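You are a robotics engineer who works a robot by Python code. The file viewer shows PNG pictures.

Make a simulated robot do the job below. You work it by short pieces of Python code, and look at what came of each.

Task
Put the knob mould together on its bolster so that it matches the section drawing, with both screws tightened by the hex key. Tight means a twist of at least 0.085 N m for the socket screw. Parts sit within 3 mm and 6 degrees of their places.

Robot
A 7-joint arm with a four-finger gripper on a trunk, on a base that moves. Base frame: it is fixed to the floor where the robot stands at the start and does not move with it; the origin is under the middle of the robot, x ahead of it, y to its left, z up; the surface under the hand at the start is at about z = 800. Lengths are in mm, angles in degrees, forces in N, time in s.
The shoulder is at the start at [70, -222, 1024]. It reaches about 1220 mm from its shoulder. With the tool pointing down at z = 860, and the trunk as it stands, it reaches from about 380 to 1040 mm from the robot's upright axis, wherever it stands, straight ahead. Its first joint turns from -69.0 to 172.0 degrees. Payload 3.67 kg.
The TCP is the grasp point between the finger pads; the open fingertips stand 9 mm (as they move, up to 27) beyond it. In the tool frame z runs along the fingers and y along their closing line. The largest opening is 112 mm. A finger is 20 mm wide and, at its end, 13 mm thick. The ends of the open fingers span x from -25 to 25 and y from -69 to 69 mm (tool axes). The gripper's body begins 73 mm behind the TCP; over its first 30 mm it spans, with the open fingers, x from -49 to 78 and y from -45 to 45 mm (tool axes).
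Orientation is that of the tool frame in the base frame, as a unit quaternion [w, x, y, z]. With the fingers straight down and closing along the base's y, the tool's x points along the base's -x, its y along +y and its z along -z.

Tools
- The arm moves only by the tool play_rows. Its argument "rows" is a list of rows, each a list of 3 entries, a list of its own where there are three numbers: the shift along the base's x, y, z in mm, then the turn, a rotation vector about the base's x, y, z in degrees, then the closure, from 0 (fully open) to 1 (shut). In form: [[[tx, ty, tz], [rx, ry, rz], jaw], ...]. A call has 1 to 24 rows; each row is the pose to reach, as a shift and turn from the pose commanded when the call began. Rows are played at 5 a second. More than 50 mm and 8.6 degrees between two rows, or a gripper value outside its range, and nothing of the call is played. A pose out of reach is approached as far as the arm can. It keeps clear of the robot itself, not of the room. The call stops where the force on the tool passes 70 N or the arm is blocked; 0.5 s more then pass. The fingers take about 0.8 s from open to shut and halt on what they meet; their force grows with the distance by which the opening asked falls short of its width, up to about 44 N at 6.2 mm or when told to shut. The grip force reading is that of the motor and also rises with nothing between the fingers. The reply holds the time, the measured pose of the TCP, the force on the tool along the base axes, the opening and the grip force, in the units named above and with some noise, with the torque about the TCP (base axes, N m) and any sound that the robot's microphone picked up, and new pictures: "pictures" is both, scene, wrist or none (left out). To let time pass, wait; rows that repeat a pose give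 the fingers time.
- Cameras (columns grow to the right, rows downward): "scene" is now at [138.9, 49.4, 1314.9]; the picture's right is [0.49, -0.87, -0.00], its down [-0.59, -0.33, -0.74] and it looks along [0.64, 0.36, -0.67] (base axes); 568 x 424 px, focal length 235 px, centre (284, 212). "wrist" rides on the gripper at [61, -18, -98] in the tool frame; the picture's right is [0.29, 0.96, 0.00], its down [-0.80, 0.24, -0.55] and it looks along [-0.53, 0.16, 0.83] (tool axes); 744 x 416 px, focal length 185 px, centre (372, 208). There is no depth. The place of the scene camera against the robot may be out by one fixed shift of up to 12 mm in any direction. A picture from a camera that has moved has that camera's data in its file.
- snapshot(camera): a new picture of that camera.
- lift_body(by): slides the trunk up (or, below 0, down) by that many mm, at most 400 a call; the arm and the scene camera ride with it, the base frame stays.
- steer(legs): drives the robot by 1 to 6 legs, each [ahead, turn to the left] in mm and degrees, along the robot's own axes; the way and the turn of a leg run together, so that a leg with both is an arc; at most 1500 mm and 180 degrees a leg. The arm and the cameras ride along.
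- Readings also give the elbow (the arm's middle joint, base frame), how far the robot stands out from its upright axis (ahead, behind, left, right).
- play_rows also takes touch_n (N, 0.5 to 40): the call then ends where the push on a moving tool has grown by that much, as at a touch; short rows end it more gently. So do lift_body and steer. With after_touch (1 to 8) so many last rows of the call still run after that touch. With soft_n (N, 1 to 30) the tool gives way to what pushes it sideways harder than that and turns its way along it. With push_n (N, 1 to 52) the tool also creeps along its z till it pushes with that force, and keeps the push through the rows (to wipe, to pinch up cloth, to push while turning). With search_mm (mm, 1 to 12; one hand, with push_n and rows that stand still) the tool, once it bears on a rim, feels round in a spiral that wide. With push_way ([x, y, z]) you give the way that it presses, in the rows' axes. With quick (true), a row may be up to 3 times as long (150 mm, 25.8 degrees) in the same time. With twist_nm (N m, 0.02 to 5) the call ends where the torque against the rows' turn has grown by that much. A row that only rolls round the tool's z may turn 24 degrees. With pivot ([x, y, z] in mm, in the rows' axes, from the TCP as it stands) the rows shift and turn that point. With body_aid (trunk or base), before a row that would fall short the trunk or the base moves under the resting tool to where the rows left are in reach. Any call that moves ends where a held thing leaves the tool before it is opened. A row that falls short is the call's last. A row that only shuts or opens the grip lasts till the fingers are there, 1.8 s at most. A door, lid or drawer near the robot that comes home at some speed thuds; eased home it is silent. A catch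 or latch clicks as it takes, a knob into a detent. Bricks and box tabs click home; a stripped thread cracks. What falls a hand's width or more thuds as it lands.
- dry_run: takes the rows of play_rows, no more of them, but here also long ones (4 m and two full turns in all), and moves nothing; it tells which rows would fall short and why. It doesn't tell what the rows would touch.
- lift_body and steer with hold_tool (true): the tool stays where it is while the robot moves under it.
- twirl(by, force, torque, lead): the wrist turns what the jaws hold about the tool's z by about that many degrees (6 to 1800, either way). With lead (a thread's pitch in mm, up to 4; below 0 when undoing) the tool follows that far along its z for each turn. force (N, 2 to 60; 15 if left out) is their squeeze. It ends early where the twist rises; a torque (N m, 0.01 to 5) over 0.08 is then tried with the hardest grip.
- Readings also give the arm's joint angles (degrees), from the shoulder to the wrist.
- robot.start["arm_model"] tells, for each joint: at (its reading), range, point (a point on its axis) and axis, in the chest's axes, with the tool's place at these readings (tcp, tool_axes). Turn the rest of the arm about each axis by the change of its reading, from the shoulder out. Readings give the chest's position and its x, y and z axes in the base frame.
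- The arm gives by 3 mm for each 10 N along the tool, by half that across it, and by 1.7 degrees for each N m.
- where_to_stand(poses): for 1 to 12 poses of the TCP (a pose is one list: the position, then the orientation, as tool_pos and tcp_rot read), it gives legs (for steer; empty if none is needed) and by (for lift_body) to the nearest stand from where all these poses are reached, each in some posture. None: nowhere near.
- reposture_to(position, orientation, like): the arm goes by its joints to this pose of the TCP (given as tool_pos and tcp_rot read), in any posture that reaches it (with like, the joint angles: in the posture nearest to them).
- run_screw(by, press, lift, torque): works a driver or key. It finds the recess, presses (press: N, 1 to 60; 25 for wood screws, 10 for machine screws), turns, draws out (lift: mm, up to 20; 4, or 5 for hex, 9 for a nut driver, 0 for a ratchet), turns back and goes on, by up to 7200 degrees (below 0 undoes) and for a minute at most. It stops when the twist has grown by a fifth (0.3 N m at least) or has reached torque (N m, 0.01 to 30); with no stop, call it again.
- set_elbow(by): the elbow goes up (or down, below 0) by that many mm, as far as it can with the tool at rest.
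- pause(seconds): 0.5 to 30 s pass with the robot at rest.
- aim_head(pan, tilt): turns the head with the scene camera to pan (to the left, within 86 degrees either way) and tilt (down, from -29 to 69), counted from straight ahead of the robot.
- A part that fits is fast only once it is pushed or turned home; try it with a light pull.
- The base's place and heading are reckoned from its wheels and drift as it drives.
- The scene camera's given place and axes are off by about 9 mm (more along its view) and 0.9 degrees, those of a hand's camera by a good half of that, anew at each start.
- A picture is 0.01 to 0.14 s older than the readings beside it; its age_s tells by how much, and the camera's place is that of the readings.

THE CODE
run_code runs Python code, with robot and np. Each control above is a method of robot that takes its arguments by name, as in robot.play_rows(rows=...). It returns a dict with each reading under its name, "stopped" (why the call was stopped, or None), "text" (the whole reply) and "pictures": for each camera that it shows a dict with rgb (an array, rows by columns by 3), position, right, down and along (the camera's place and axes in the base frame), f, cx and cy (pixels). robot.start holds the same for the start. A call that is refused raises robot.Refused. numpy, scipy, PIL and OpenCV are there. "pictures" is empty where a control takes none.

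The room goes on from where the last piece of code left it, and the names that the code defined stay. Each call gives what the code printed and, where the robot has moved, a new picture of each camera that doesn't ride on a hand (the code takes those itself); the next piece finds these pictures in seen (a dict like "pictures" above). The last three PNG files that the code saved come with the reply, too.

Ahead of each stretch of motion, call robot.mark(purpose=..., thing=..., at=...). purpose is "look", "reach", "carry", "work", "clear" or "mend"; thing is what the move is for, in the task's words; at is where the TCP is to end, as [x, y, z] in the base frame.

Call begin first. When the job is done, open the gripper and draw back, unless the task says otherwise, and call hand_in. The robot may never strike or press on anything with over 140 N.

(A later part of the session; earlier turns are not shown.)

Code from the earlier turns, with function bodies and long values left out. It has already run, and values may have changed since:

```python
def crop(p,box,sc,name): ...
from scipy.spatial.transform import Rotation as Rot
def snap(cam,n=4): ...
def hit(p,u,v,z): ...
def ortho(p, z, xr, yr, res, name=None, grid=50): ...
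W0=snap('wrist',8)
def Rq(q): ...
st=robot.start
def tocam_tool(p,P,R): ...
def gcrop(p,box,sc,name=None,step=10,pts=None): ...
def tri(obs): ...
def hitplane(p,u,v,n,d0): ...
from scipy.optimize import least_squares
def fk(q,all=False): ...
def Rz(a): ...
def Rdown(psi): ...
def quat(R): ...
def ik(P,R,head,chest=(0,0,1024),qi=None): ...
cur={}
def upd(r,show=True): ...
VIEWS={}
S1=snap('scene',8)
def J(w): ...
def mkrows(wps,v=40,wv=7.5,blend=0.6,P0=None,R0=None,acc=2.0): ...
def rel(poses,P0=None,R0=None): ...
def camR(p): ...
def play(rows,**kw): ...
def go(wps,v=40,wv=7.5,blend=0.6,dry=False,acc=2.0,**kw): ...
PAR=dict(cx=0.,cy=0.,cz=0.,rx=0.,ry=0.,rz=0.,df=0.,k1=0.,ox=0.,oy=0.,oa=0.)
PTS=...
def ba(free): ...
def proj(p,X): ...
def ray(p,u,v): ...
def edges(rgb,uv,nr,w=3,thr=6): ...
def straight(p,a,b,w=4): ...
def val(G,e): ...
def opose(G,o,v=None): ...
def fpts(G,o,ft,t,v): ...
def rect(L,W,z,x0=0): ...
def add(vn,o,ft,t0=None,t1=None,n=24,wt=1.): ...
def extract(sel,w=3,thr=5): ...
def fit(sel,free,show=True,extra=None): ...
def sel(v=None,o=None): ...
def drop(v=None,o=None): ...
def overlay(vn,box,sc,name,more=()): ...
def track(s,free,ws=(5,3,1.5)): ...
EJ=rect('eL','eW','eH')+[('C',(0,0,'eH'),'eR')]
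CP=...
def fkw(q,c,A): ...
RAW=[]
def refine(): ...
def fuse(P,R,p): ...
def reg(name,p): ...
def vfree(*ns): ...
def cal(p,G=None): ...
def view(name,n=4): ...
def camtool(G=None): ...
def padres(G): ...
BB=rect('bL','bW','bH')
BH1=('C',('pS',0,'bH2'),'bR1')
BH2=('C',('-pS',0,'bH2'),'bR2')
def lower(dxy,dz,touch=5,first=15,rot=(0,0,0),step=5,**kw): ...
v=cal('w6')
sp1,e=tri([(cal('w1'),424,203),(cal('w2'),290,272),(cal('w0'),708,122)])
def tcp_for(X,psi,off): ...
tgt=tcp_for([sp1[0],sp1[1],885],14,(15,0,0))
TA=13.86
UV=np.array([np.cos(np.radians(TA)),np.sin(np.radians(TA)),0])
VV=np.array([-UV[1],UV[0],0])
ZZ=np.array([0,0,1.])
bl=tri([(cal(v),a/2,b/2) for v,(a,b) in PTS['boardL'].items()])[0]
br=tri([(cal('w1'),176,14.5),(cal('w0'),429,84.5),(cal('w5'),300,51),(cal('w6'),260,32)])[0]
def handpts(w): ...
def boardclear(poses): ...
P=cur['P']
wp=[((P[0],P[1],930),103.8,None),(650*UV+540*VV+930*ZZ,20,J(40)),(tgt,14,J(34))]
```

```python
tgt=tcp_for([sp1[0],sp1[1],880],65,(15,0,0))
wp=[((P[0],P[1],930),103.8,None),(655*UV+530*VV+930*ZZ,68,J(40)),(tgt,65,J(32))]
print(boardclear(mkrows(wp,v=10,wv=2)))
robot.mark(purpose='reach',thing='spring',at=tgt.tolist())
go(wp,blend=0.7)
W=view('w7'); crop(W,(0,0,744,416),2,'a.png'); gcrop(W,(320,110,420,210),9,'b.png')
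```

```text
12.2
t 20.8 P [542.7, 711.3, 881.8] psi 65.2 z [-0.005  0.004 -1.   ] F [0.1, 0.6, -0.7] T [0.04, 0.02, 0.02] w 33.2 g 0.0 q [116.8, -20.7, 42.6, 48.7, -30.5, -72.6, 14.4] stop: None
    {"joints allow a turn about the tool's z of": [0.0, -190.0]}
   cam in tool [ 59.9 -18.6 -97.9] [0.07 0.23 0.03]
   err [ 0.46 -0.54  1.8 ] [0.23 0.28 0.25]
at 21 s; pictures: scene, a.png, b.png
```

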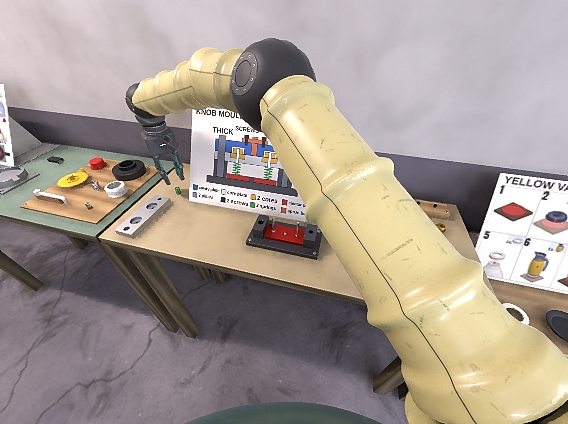

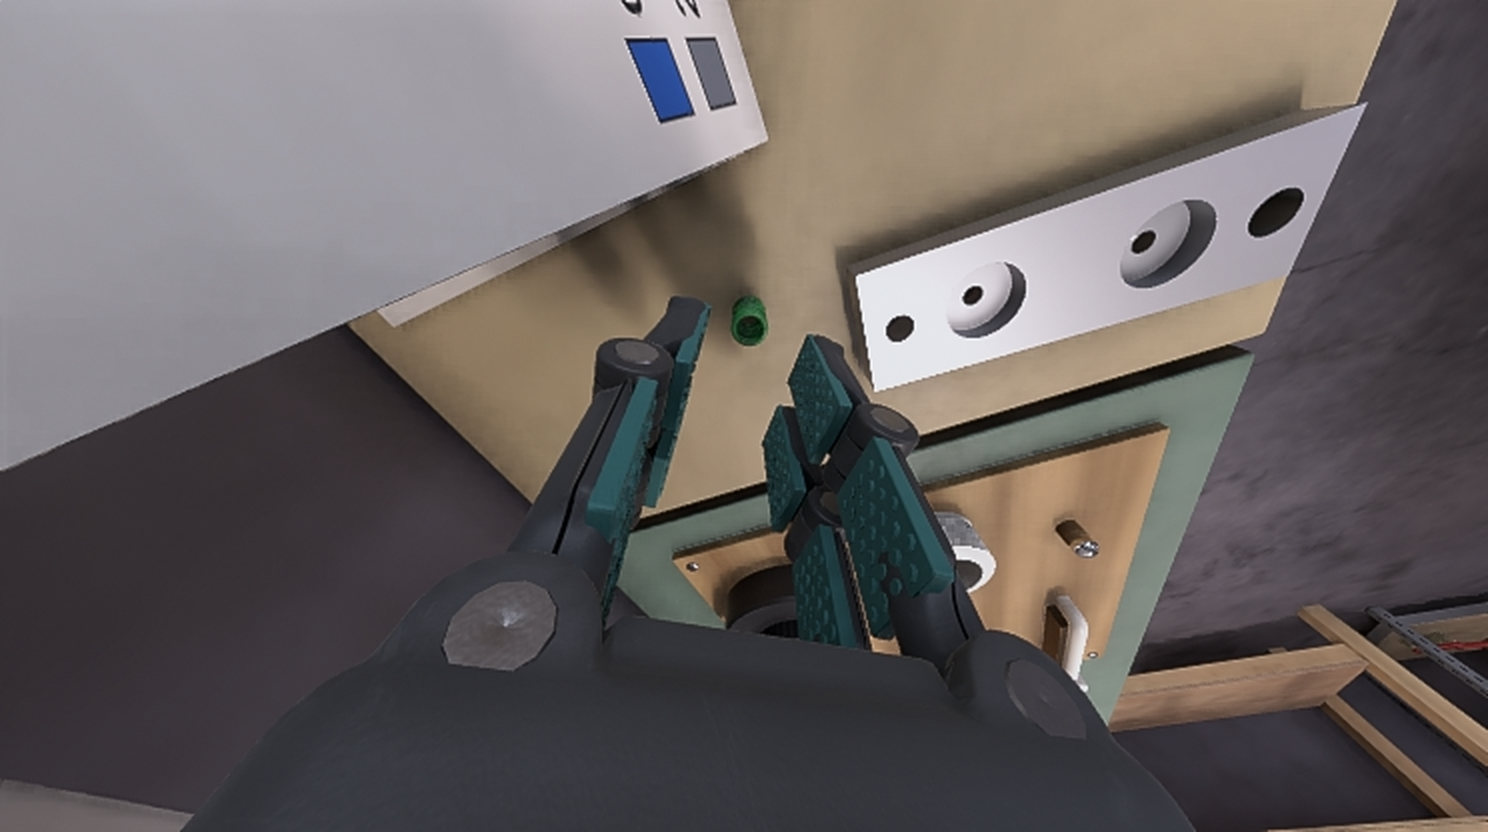

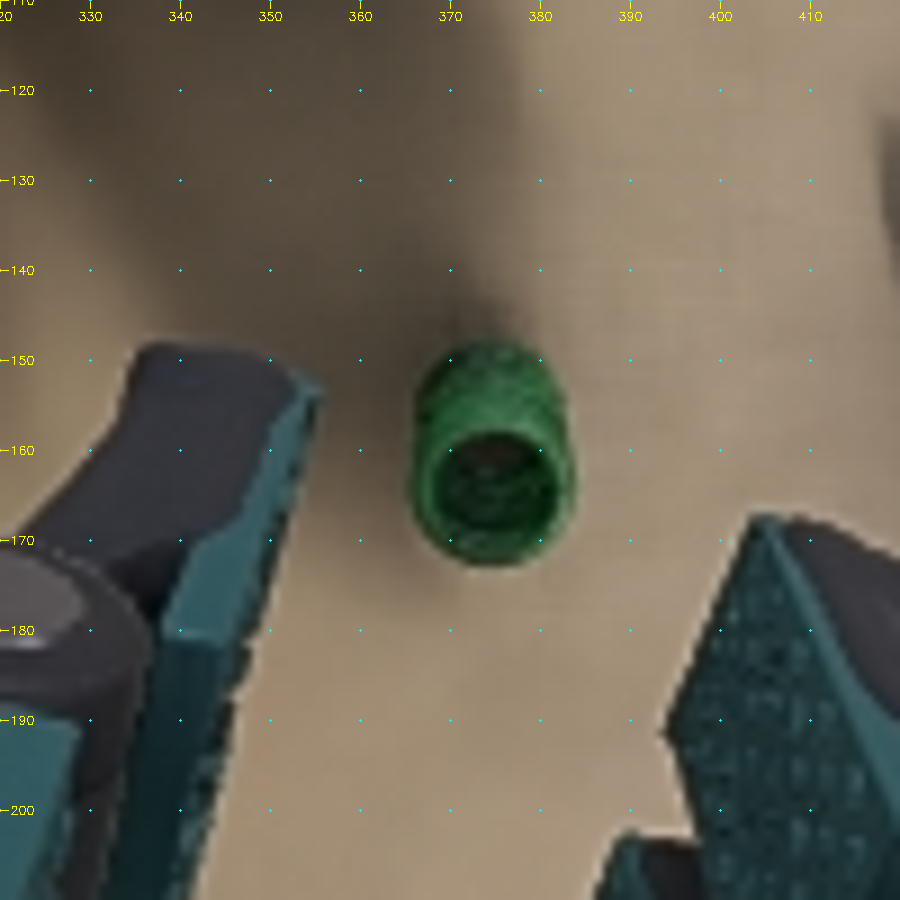

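```python
PAR.update(pinS=34,cpRk=16.5)
for i in (0,1,2,3,4,5): add('w7','cp',CP[i])
track(sel('w7','cp'),vfree('w7'),(5,3,2))
PAR.update(s1_x=sp1[0],s1_y=sp1[1],s1_z=0,s1_a=65,sR=8,sH=25)
SP=[('C',(0,0,'sH-1'),'sR'),('C',(0,0,1),'sR'),('S',(0,0,0),(0,0,'sH'),'sR',1),('S',(0,0,0),(0,0,'sH'),'sR',-1)]
c=hit(cal('w7'),374.7,164.3,824); print(c); PAR.update(s1_x=c[0],s1_y=c[1])
add('w7','s1',SP[0],-.2,.3); add('w7','s1',SP[1],.3,.8)
track(sel('w7','s1'),['s1_x','s1_y','sR','sH'],(3,2))
v=cal('w7'); ts=np.linspace(0,1,40)
overlay('w7',(340,40,700,220),4,'a.png',[fpts(PAR,'cp',f,ts,v) for f in CP[6:]])
```

```text
vw7_x=-0.32(0.13) vw7_y=0.48(0.19) vw7_z=-0.53(0.30) vw7_a=0.03(0.07) vw7_b=-0.08(0.07) vw7_c=-0.03(0.06) | mad 0.23
[537.54539608 704.53481083 824.        ]
s1_x=537.50(0.12) s1_y=705.40(0.30) sR=8.09(0.19) sH=23.23(1.22) | mad 0.10
at 21 s; pictures: a.png
```

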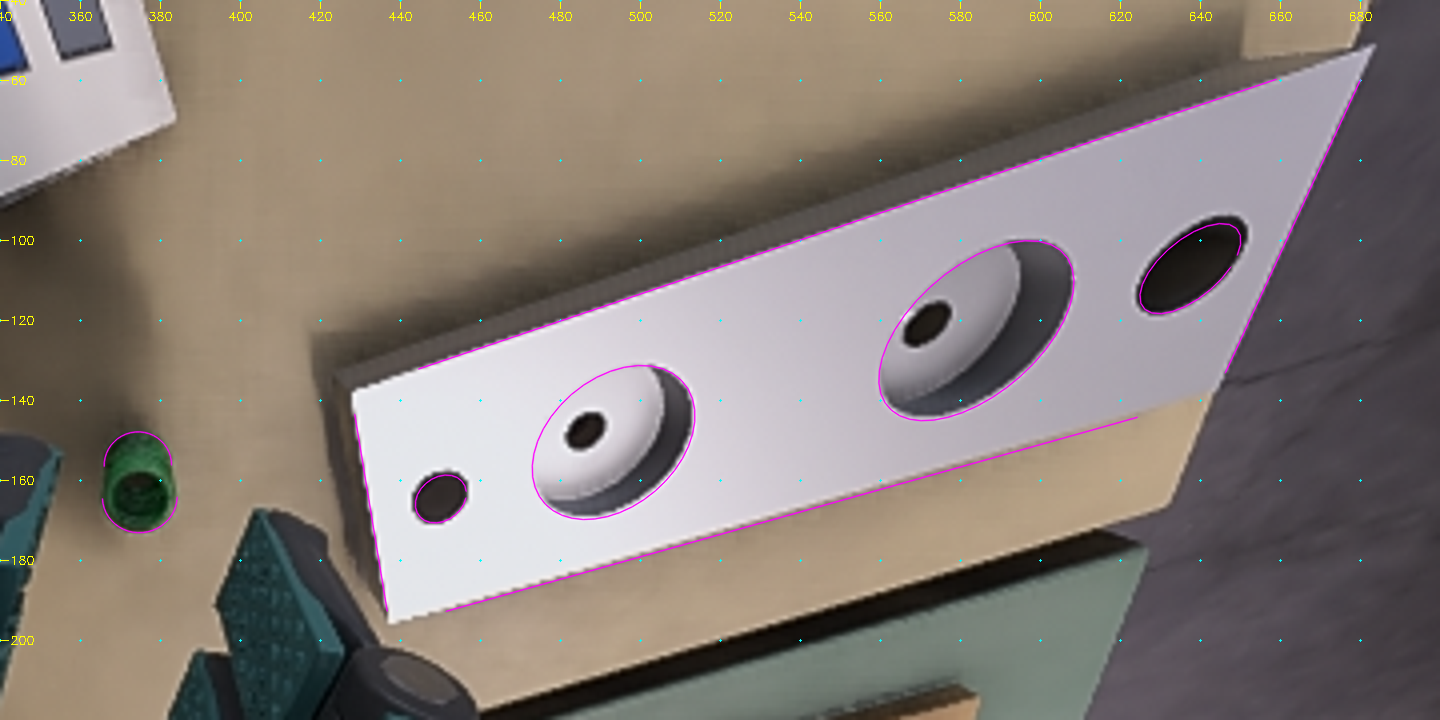

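```python
for i in (6,7): add('w7','cp',CP[i],.55,.98)
tgt=tcp_for([PAR['s1_x'],PAR['s1_y'],836],65,(15,0,0))
robot.mark(purpose='reach',thing='spring',at=tgt.tolist())
go([(tgt+[0,0,25],65,None),(tgt,65,None)],v=20)
W=view('w8'); add('w8','s1',SP[0],-.2,.3); add('w8','s1',SP[1],.3,.8)
def intool(o,vn,loc=(0,0,0)):
    v=cal(vn); R,t=opose(PAR,o,v); return (v['R'].T@(R@np.array(loc,float)+t-v['P'])).round(2)
track(sel(o='s1'),['s1_x','s1_y','sR','sH']+vfree('w8'),(3,2)); print(intool('s1','w8'))
overlay('w8',(320,120,430,230),8,'a.png')
```

```text
t 22.3 P [542.1, 719.1, 833.1] psi 64.8 z [ 0.003  0.002 -1.   ] F [-0.2, -0.1, -0.8] T [-0.02, -0.01, -0.01] w 33.2 g 0.1 q [112.1, -20.8, 44.5, 47.4, -35.9, -71.3, 16.5] stop: None
    {"joints allow a turn about the tool's z of": [10.0, -190.0]}
   cam in tool [  59.   -18.8 -100.1] [ 0.23 -0.07 -0.01]
   err [-1.74  0.11 -2.9 ] [ 0.12 -0.19 -0.16]
s1_x=537.46(0.12) s1_y=705.21(0.23) sR=7.96(0.15) sH=24.12(0.85) vw8_x=0.46(0.19) vw8_y=-0.22(0.26) vw8_z=-0.11(0.52) vw8_a=0.00(0.08) vw8_b=0.00(0.08) vw8_c=0.00(0.08) | mad 0.18
[15.73 -0.77 34.57]
at 22 s; pictures: scene, a.png
```

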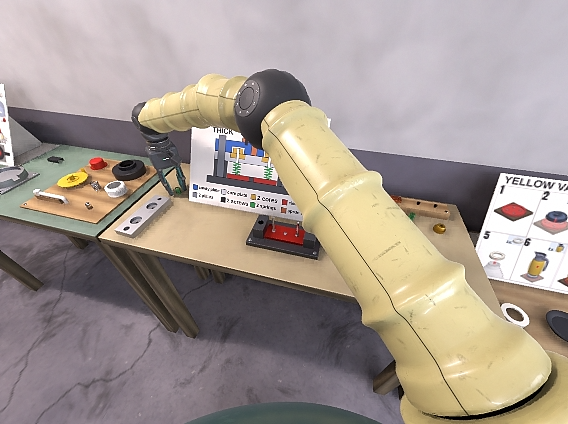

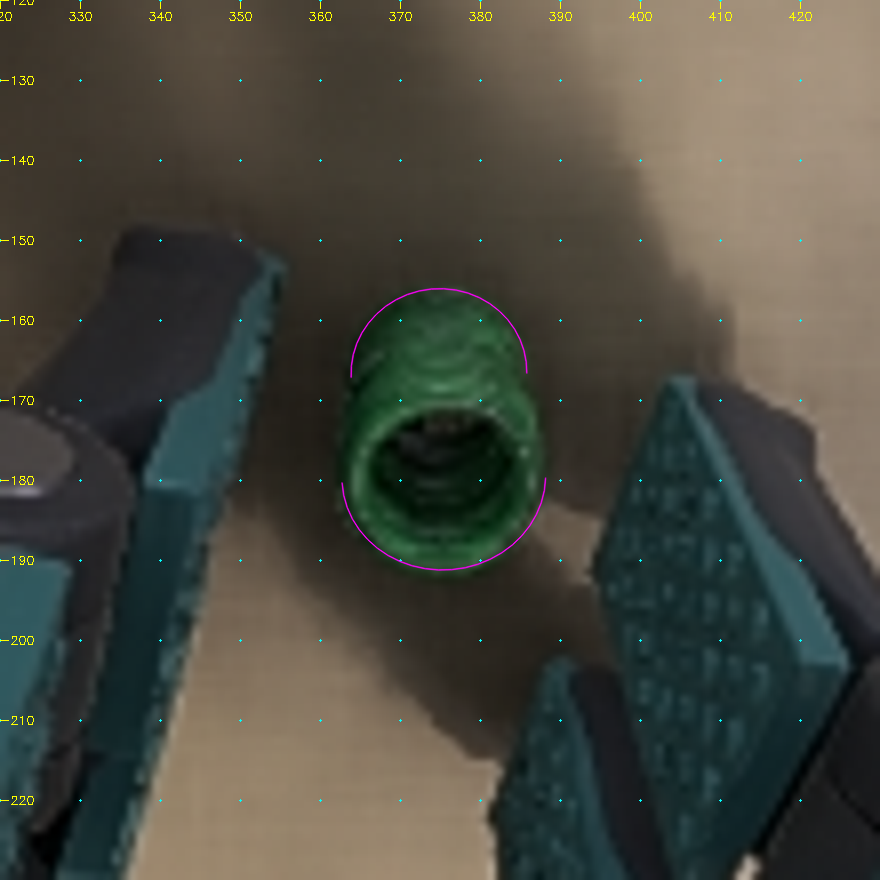

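```python
def refine():
    p=robot.snapshot(camera='wrist')['pictures']['wrist']; r=cur['r']
    RAW.append((r['time'],np.array(r['tool_pos']),Rq(r['tcp_rot']),p['position'],camR(p)))
    cur['P'],cur['R']=fuse(np.array(r['tool_pos']),Rq(r['tcp_rot']),p); print('   fused',cur['P'].round(1))
def upd(r,show=True):
    cur['P']=np.array(r['tool_pos'],float); cur['R']=Rq(r['tcp_rot']); cur['r']=r; cur['w']=r['grip_width']; cur['F']=np.array(r['wrist_force'])
    if show:
        R=cur['R']; psi=np.degrees(np.arctan2(-R[1,0],-R[0,0]))
        print('t',r['time'],'P',r['tool_pos'],'psi %.1f'%psi,'z',R[:,2].round(3),'F',r['wrist_force'],'T',r['torque'],'w',r['grip_width'],'g',r['grasp_force'],'q',r['joint angles'],'stop:',r['stopped'])
        ex={k:v for k,v in r.items() if k not in st and k!='pictures' and not k.startswith('stopped')}
        if ex: print('   ',ex)
    return r
def grip(w,d=(0,0,0)): return play([[[float(x) for x in d],[0,0,0],J(w)]])
r=grip(12)
W=view('w9'); gcrop(W,(320,120,430,230),8,'a.png')
```

```text
t 22.9 P [542.2, 719.3, 833.0] psi 64.8 z [ 0.003  0.002 -1.   ] F [-0.2, 0.1, -0.2] T [-0.04, 0.02, 0.0] w 16.4 g 26.8 q [112.1, -20.8, 44.5, 47.4, -35.9, -71.4, 16.4] stop: None
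    {'mean force': [0.0, -0.12, 0.19], "joints allow a turn about the tool's z of": [10.0, -190.0]}
   fused [543.  720.1 834.1]
at 23 s; pictures: scene, a.png
```

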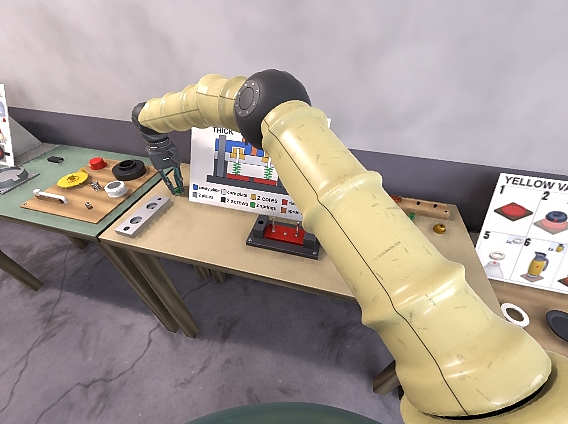

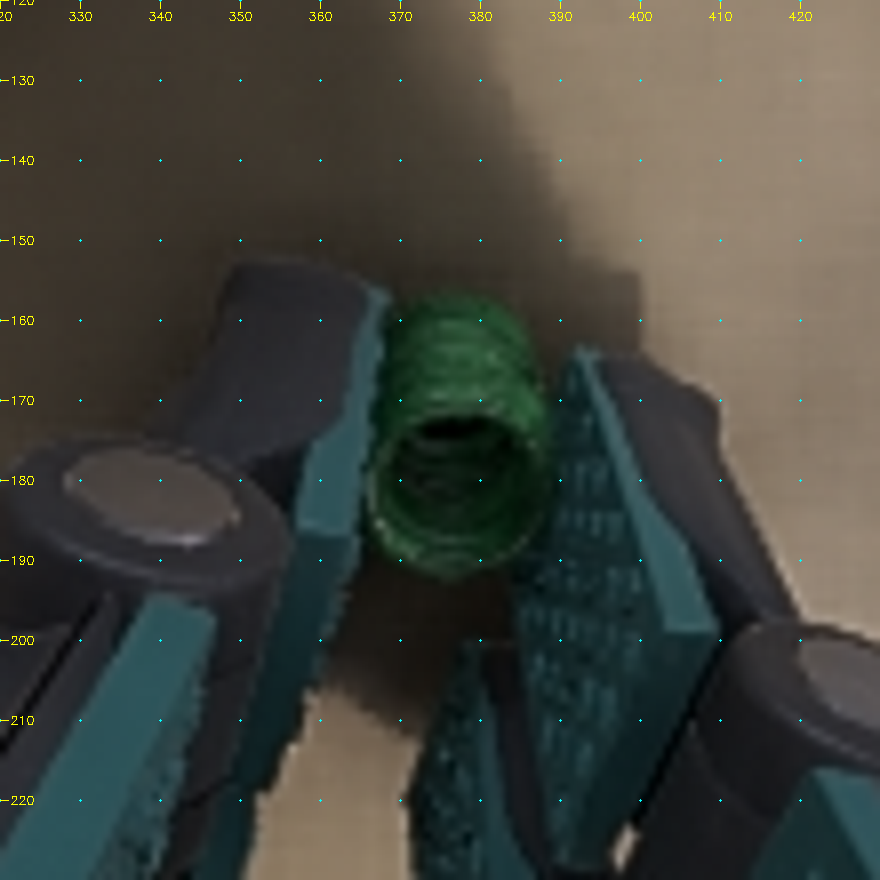

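```python
def bpt(x,y=0,z=0): R,t=opose(PAR,'b'); return R@np.array([x,y,z],float)+t
P=cur['P']; tgt=tcp_for(bpt(-34,0,93),103.9,(15.4,0,34.6)); print(tgt)
wp=[(P+[0,0,45],None,None),(625*UV+530*VV+925*ZZ,72,None),(bpt(40,0,137),100,None),(tgt,103.9,None)]
print(boardclear(mkrows(wp,v=10,wv=2)))
robot.mark(purpose='carry',thing='spring',at=(tgt-[0,0,66]).tolist())
go(wp,blend=0.7)
W=view('w10'); crop(W,(0,0,744,416),2,'a.png')
PAR.update(e2_x=PAR['b_x'],e2_y=PAR['b_y'],e2_z=16,e2_a=103.8)
PIN=lambda s:[('C',(f'{s}*pinS',0,'pinH-1.5'),'pinR'),('S',(f'{s}*pinS',0,12),(f'{s}*pinS',0,'pinH-1.5'),'pinR',1),('S',(f'{s}*pinS',0,12),(f'{s}*pinS',0,'pinH-1.5'),'pinR',-1)]
v=cal('w10'); overlay('w10',(300,60,460,260),5,'b.png',[fpts(PAR,'e2',f,ts,v) for f in EJ+PIN(1)+PIN(-1)]+[fpts(PAR,'b',f,ts,v) for f in BB+[BH1,BH2]])
```

```text
[534.71193452 262.84820645 927.1216455 ]
18.3
t 26.6 P [534.2, 263.3, 925.8] psi 103.6 z [ 0.001  0.002 -1.   ] F [-0.2, 0.3, -1.1] T [0.02, 0.0, 0.0] w 16.4 g 26.8 q [142.4, 24.8, 43.7, 120.5, -52.4, -56.8, -7.8] stop: None
    {"joints allow a turn about the tool's z of": [200.0, -180.0]}
   fused [534.2 263.9 925.5]
   err [-0.54  1.02 -1.61] [ 0.07 -0.1  -0.21]
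at 27 s; pictures: scene, a.png, b.png
```

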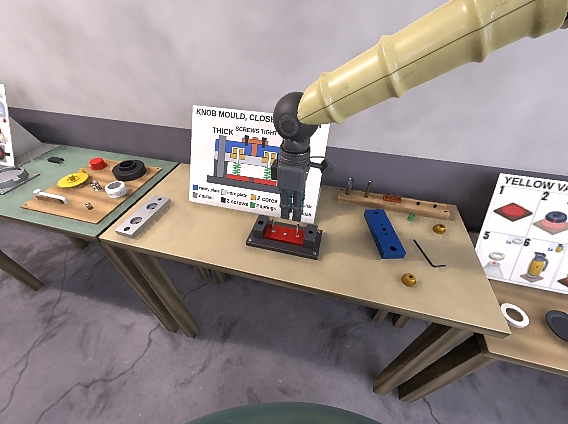

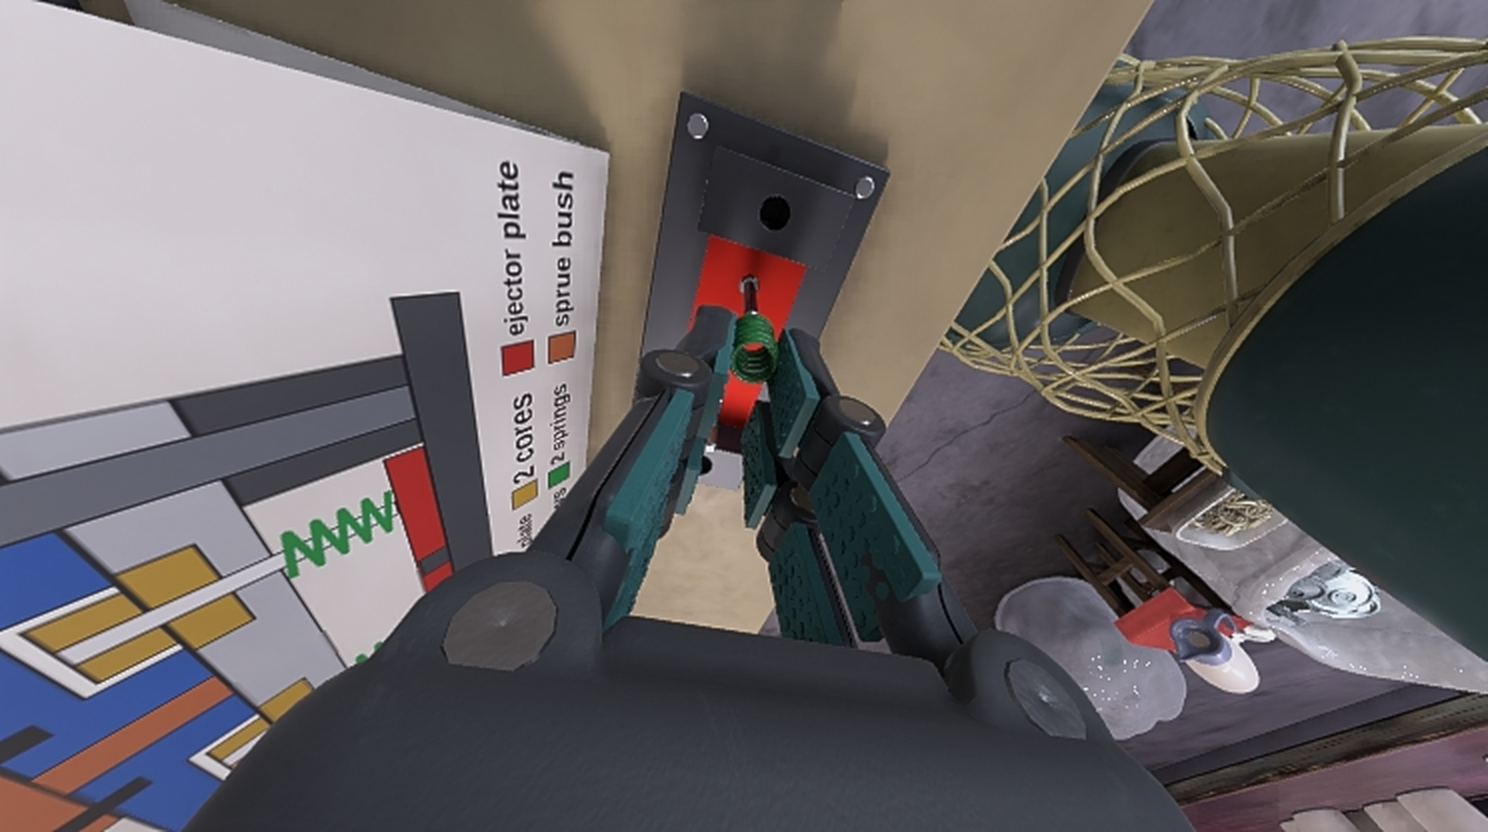

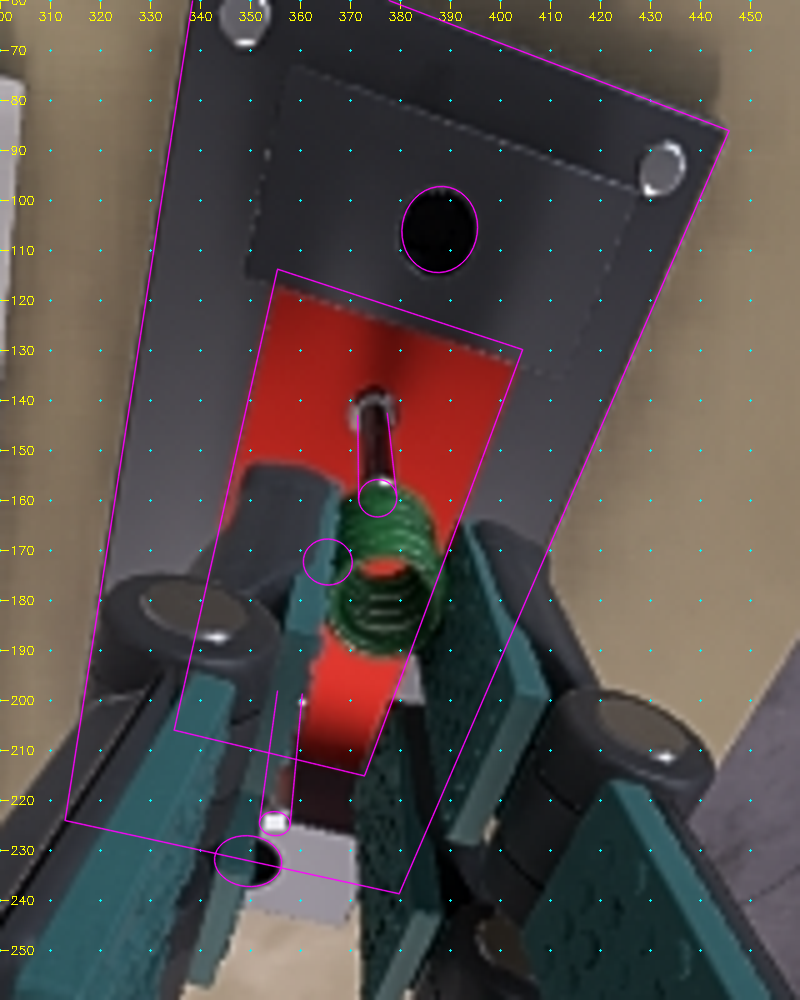

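```python
add('w10','b',BH2); add('w10','b',BB[1]); add('w10','b',BB[2],.03,.5); add('w10','b',BB[0],.62,.97)
track(sel('w10','b'),vfree('w10'),(3,1.5))
PAR.update(hs_x=-15.4,hs_y=0,hs_z=-34.6,hs_a=0)
add('w10','hs',SP[0],-.12,.15); add('w10','hs',SP[1],.33,.6); track(sel('w10','hs'),['hs_x','hs_y'],(3,1.5))
v=cal('w10'); d=bpt(-34)-opose(PAR,'hs',v)[1]; print(d)
r=lower(d[:2],-68,4,first=8)
W=view('w11'); gcrop(W,(300,90,460,250),6,'a.png')
```

```text
vw10_x=-0.06(0.16) vw10_y=-0.53(0.15) vw10_z=-0.54(0.29) vw10_a=-0.01(0.07) vw10_b=0.03(0.07) vw10_c=0.04(0.07) | mad 0.10
hs_x=-15.92(0.10) hs_y=-0.39(0.16) | mad 0.34
[  0.10662193  -0.09425263 -90.82965333]
t 30.0 P [535.1, 261.4, 859.1] psi 103.6 z [ 0.001  0.002 -1.   ] F [-0.5, 0.0, 0.3] T [0.03, -0.01, 0.04] w 16.0 g 24.4 q [138.5, 22.4, 40.2, 122.1, -57.4, -50.2, -4.7] stop: None
    {"joints allow a turn about the tool's z of": [200.0, -180.0]}
   fused [535.2 261.6 858.7]
at 30 s; pictures: scene, a.png
```

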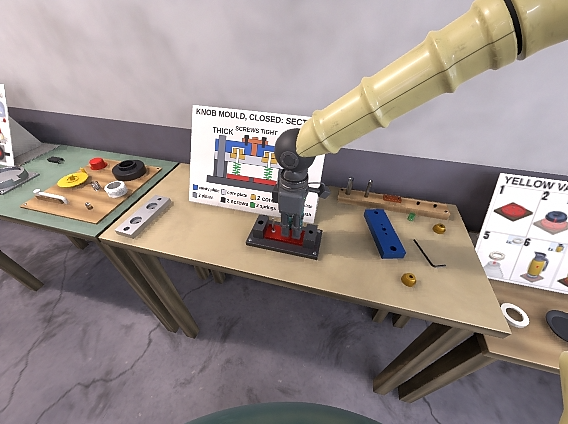

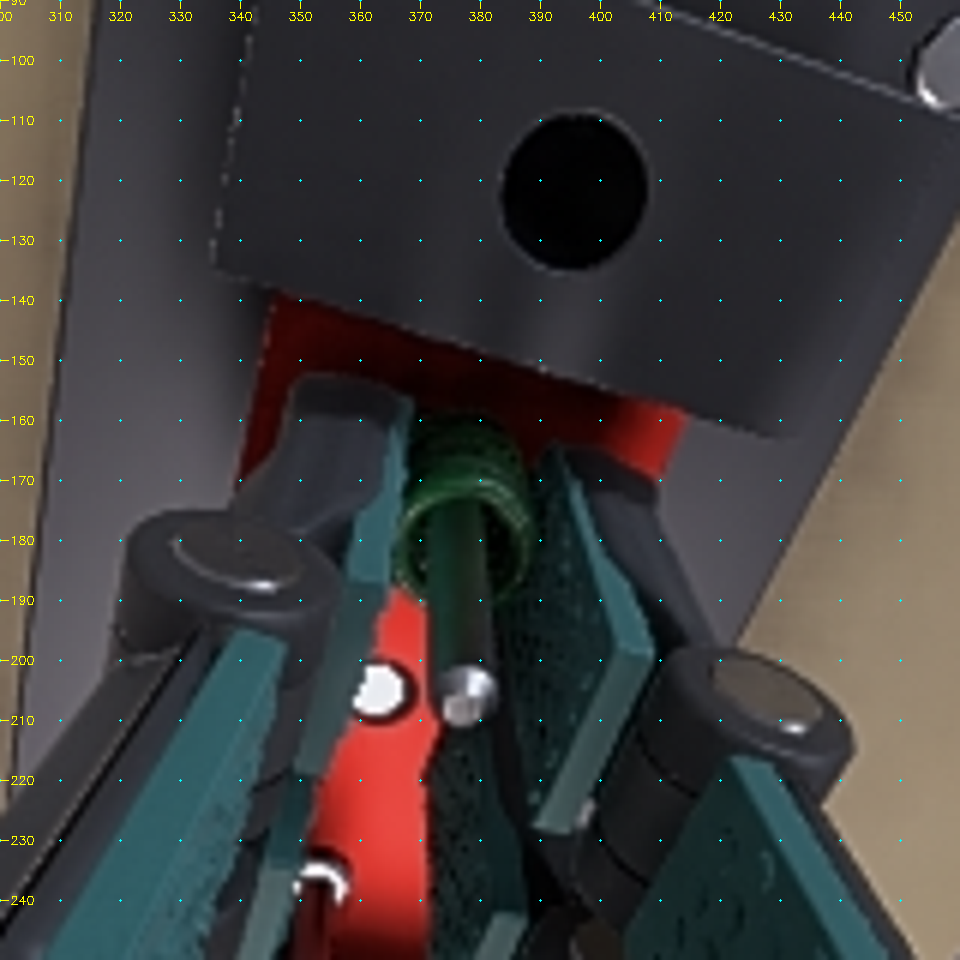

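```python
gcrop(S1,(330,165,470,295),8,'a.png'); gcrop(W0,(160,0,400,210),5,'b.png'); gcrop(S1,(110,180,340,270),6,'c.png')
```

```text
at 30 s; pictures: a.png, b.png, c.png
```

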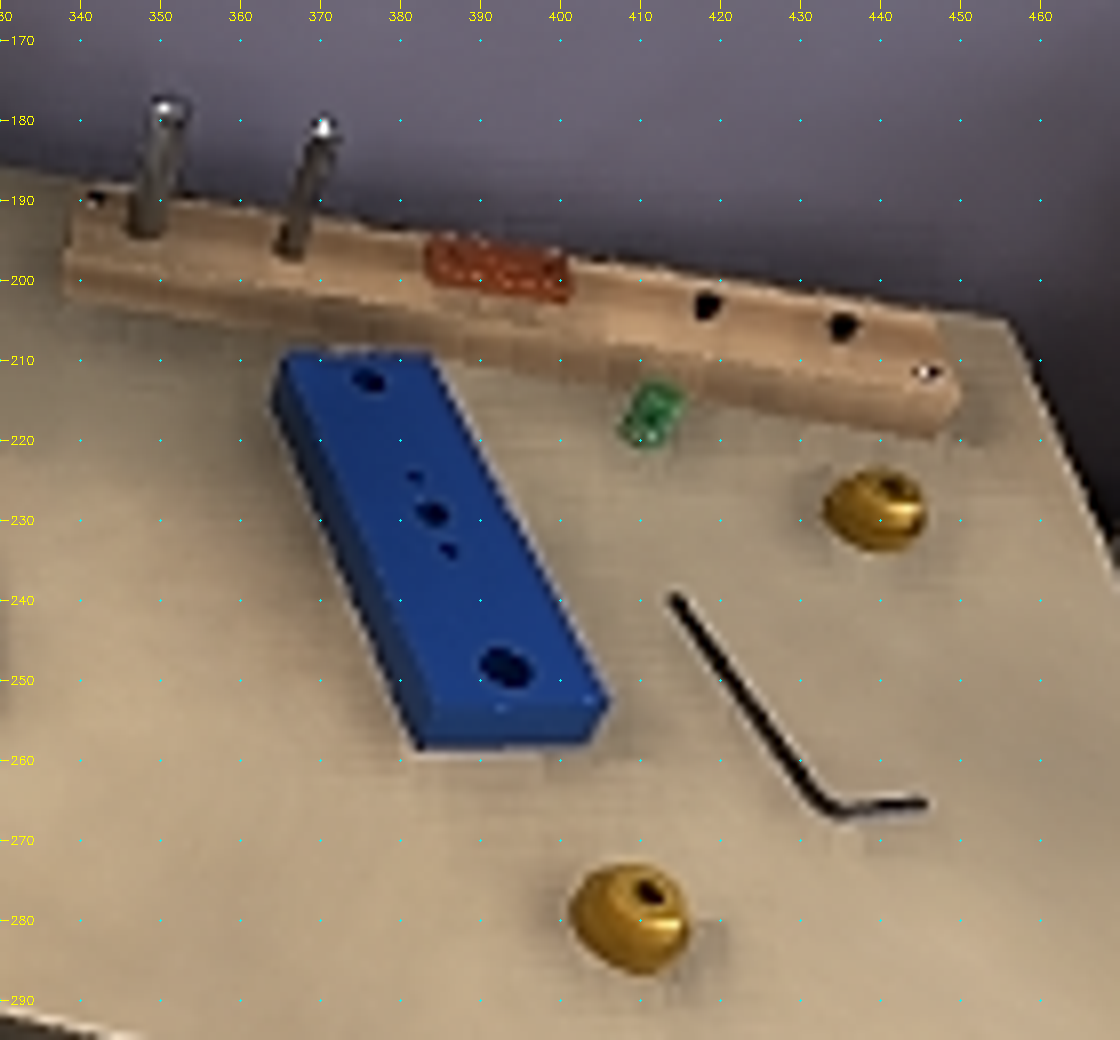

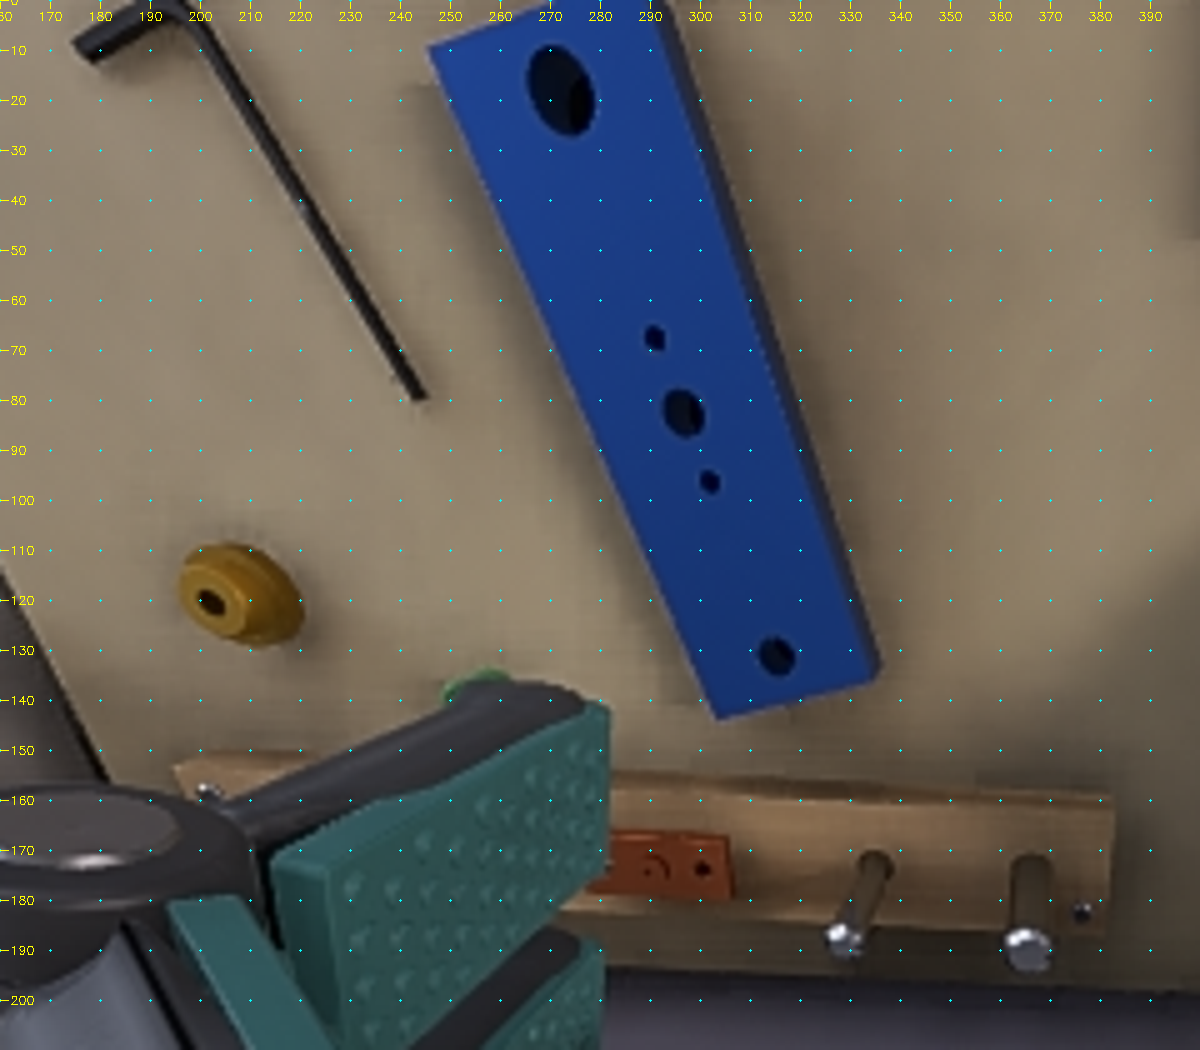

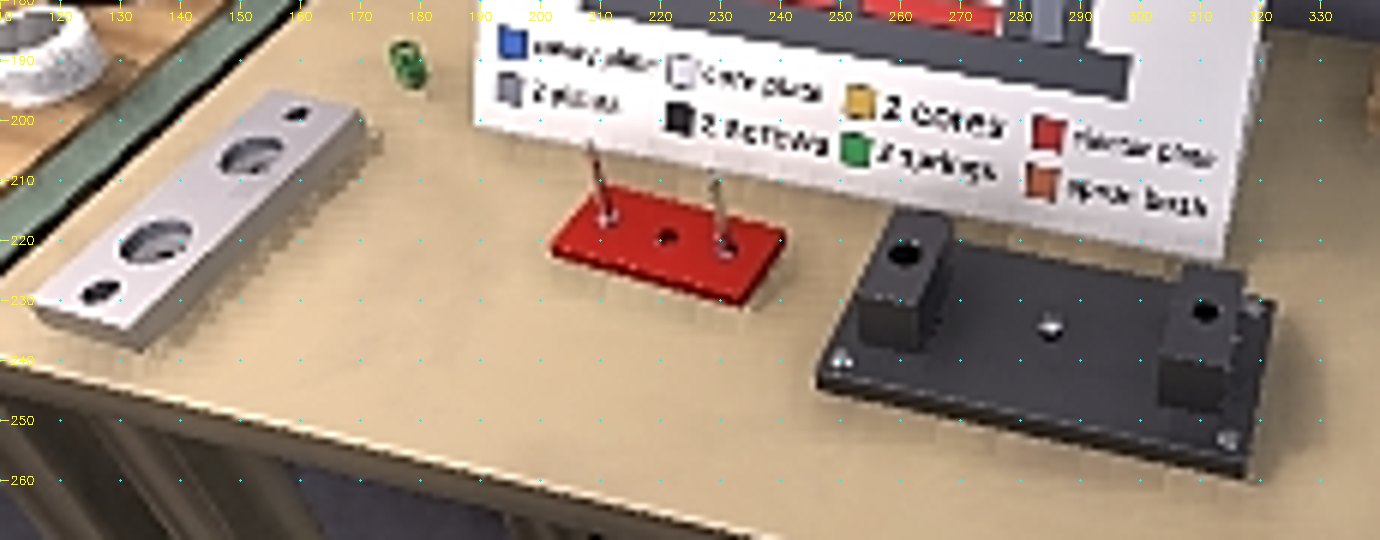

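```python
def opt(o,loc): R,t=opose(PAR,o); return R@np.array(loc,float)+t
w0=cal('w0')
known=[(opt('cp',(70,0,18)),(126.5,228.7)),(opt('cp',(-70,0,18)),(159.3,199)),(opt('s1',(0,0,12)),(178,190.8)),(opt('ej',(0,0,10)),(221.2,219.4)),(bpt(70,0,50),(260.7,222.3)),(bpt(-70,0,50),(310.9,232)),(hit(w0,244,79.5,802),(414.2,239.6)),(hit(w0,176.7,10.2,802),(445.7,265.4))]
both={'cavthick':((272.2,18),(393.2,248.4)),'cavthin':((315.3,131.3),(376,212.5)),'cavmid':((296.7,82.6),(384,229.2)),'core2':((202.2,120.4),(441.3,225.8)),'p1top':((365.6,189.8),(351.2,178.7)),'p2top':((328.8,187.6),(370.6,180.8)),'p1foot':((366.3,174.3),(348.3,193.3)),'p2foot':((334.9,173),(366.1,196.2)),'rackbolt':((201.7,158.4),(445.8,211.4)),'rackFL':((382.6,159.3),(338.7,196.7)),'bushhole':((300.4,173.7),(386.5,196.7))}
def scam(x,S=S1):
    q=dict(S); C=camR(S)@Rot.from_rotvec(np.radians(x[3:6])).as_matrix(); q.update(position=S['position']+x[:3],right=C[:,0],down=C[:,1],along=C[:,2]); return q
def f(x):
    c=scam(x); rs=[(proj(c,X)-uv)/.3 for X,uv in known]
    for a,b in both.values(): X,_=tri([(w0,*a),(c,*b)]); rs.append((proj(c,X)-b)/.3)
    return np.r_[np.concatenate(rs),x[:3]/9,x[3:]/.9]
s=least_squares(f,np.zeros(6)); SX=s.x; SC=scam(SX); print(SX.round(2),np.abs(s.fun).max())
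LOC={k:tri([(w0,*a),(SC,*b)])[0] for k,(a,b) in both.items()}
LOC.update(s2=hit(SC,411.6,216.9,811.5),core1=hit(SC,411.2,276.4,821),scr1=hit(SC,418.3,202.8,833),scr2=hit(SC,435.3,205.6,833),keytip=hit(SC,414.2,239.6,802),keybend=hit(SC,433.7,266.7,802),keyend=hit(SC,445.7,265.4,802))
for k,X in LOC.items(): print(k,X.round(1),'u,v',round(X@UV,1),round(X@VV,1))
print('wall',hit(w0,340,195.5,799.5)@UV)
```

```text
[ 5.72  2.55 -6.16 -0.04  0.58 -0.03] 1.3829868026332786
cavthick [619.9   6.1 823.3] u,v 603.3 -142.6
cavthin [741.   76.5 823. ] u,v 737.7 -103.2
cavmid [680.7  41.  822.5] u,v 670.7 -123.2
core2 [ 779.3 -104.5  819.3] u,v 731.6 -288.1
p1top [792.8 181.3 881.9] u,v 813.2 -13.9
p2top [803.4 123.  887. ] u,v 809.5 -73.0
p1foot [789.4 179.6 826. ] u,v 809.5 -14.7
p2foot [804.7 122.6 824.6] u,v 810.7 -73.7
rackbolt [ 845.8 -111.8  826.4] u,v 794.4 -311.2
rackFL [751.5 200.1 829.8] u,v 777.5 14.3
bushhole [819.6  62.9 835.2] u,v 810.8 -135.3
s2 [787.7 -24.6 811.5] u,v 758.9 -212.6
core1 [554.4 -46.3 821. ] u,v 527.2 -177.8
scr1 [839.2 -31.2 833. ] u,v 807.3 -231.3
scr2 [850.1 -79.3 833. ] u,v 806.4 -280.7
keytip [703.  -44.3 802. ] u,v 671.9 -211.4
keybend [628.7 -98.7 802. ] u,v 586.8 -246.4
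keyend [ 648.  -125.8  802. ] u,v 599.0 -277.3
wall 874.0760466833995
at 30 s; pictures: none, as the robot has not moved
```

```python
P=cur['P']
robot.mark(purpose='clear',thing='spring',at=[P[0],P[1],930])
grip(30)
tgt=tcp_for([LOC['s2'][0],LOC['s2'][1],872],13.9,(-15,0,0)); P=cur['P']
wp=[((P[0],P[1],935),None,None),(tgt+[-5,5,45],13.9,None),(tgt,13.9,None)]
print(boardclear(mkrows(wp,v=10,wv=2)))
W=view('w11b')
robot.mark(purpose='reach',thing='spring',at=(tgt-[0,0,37]).tolist())
go(wp,blend=0.7)
W=view('w12'); crop(W,(0,0,744,416),2,'a.png'); gcrop(W,(320,130,420,230),8,'b.png'); gcrop(VIEWS['w11b'],(320,130,420,230),8,'c.png')
```

```text
t 30.5 P [535.4, 261.3, 858.9] psi 103.6 z [ 0.001  0.002 -1.   ] F [0.8, 0.8, 0.4] T [-0.03, 0.01, 0.01] w 30.2 g 0.0 q [138.5, 22.4, 40.2, 122.1, -57.4, -50.1, -4.7] stop: None
    {'mean force': [-0.32, 0.18, -0.14], "joints allow a turn about the tool's z of": [200.0, -180.0]}
   fused [535.5 261.5 858.4]
46.5
t 34.7 P [771.5, -27.6, 872.0] psi 14.2 z [-0.001 -0.004 -1.   ] F [-0.6, 0.2, -1.2] T [-0.01, -0.06, -0.04] w 30.2 g 0.1 q [155.1, 39.5, 4.0, 113.1, -50.7, -51.6, 40.0] stop: None
    {"joints allow a turn about the tool's z of": [210.0, -220.0]}
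   fused [772.  -27.  871.5]
   err [-1.18  1.23 -0.48] [-0.25  0.12  0.28]
at 35 s; pictures: scene, a.png, b.png, c.png
```

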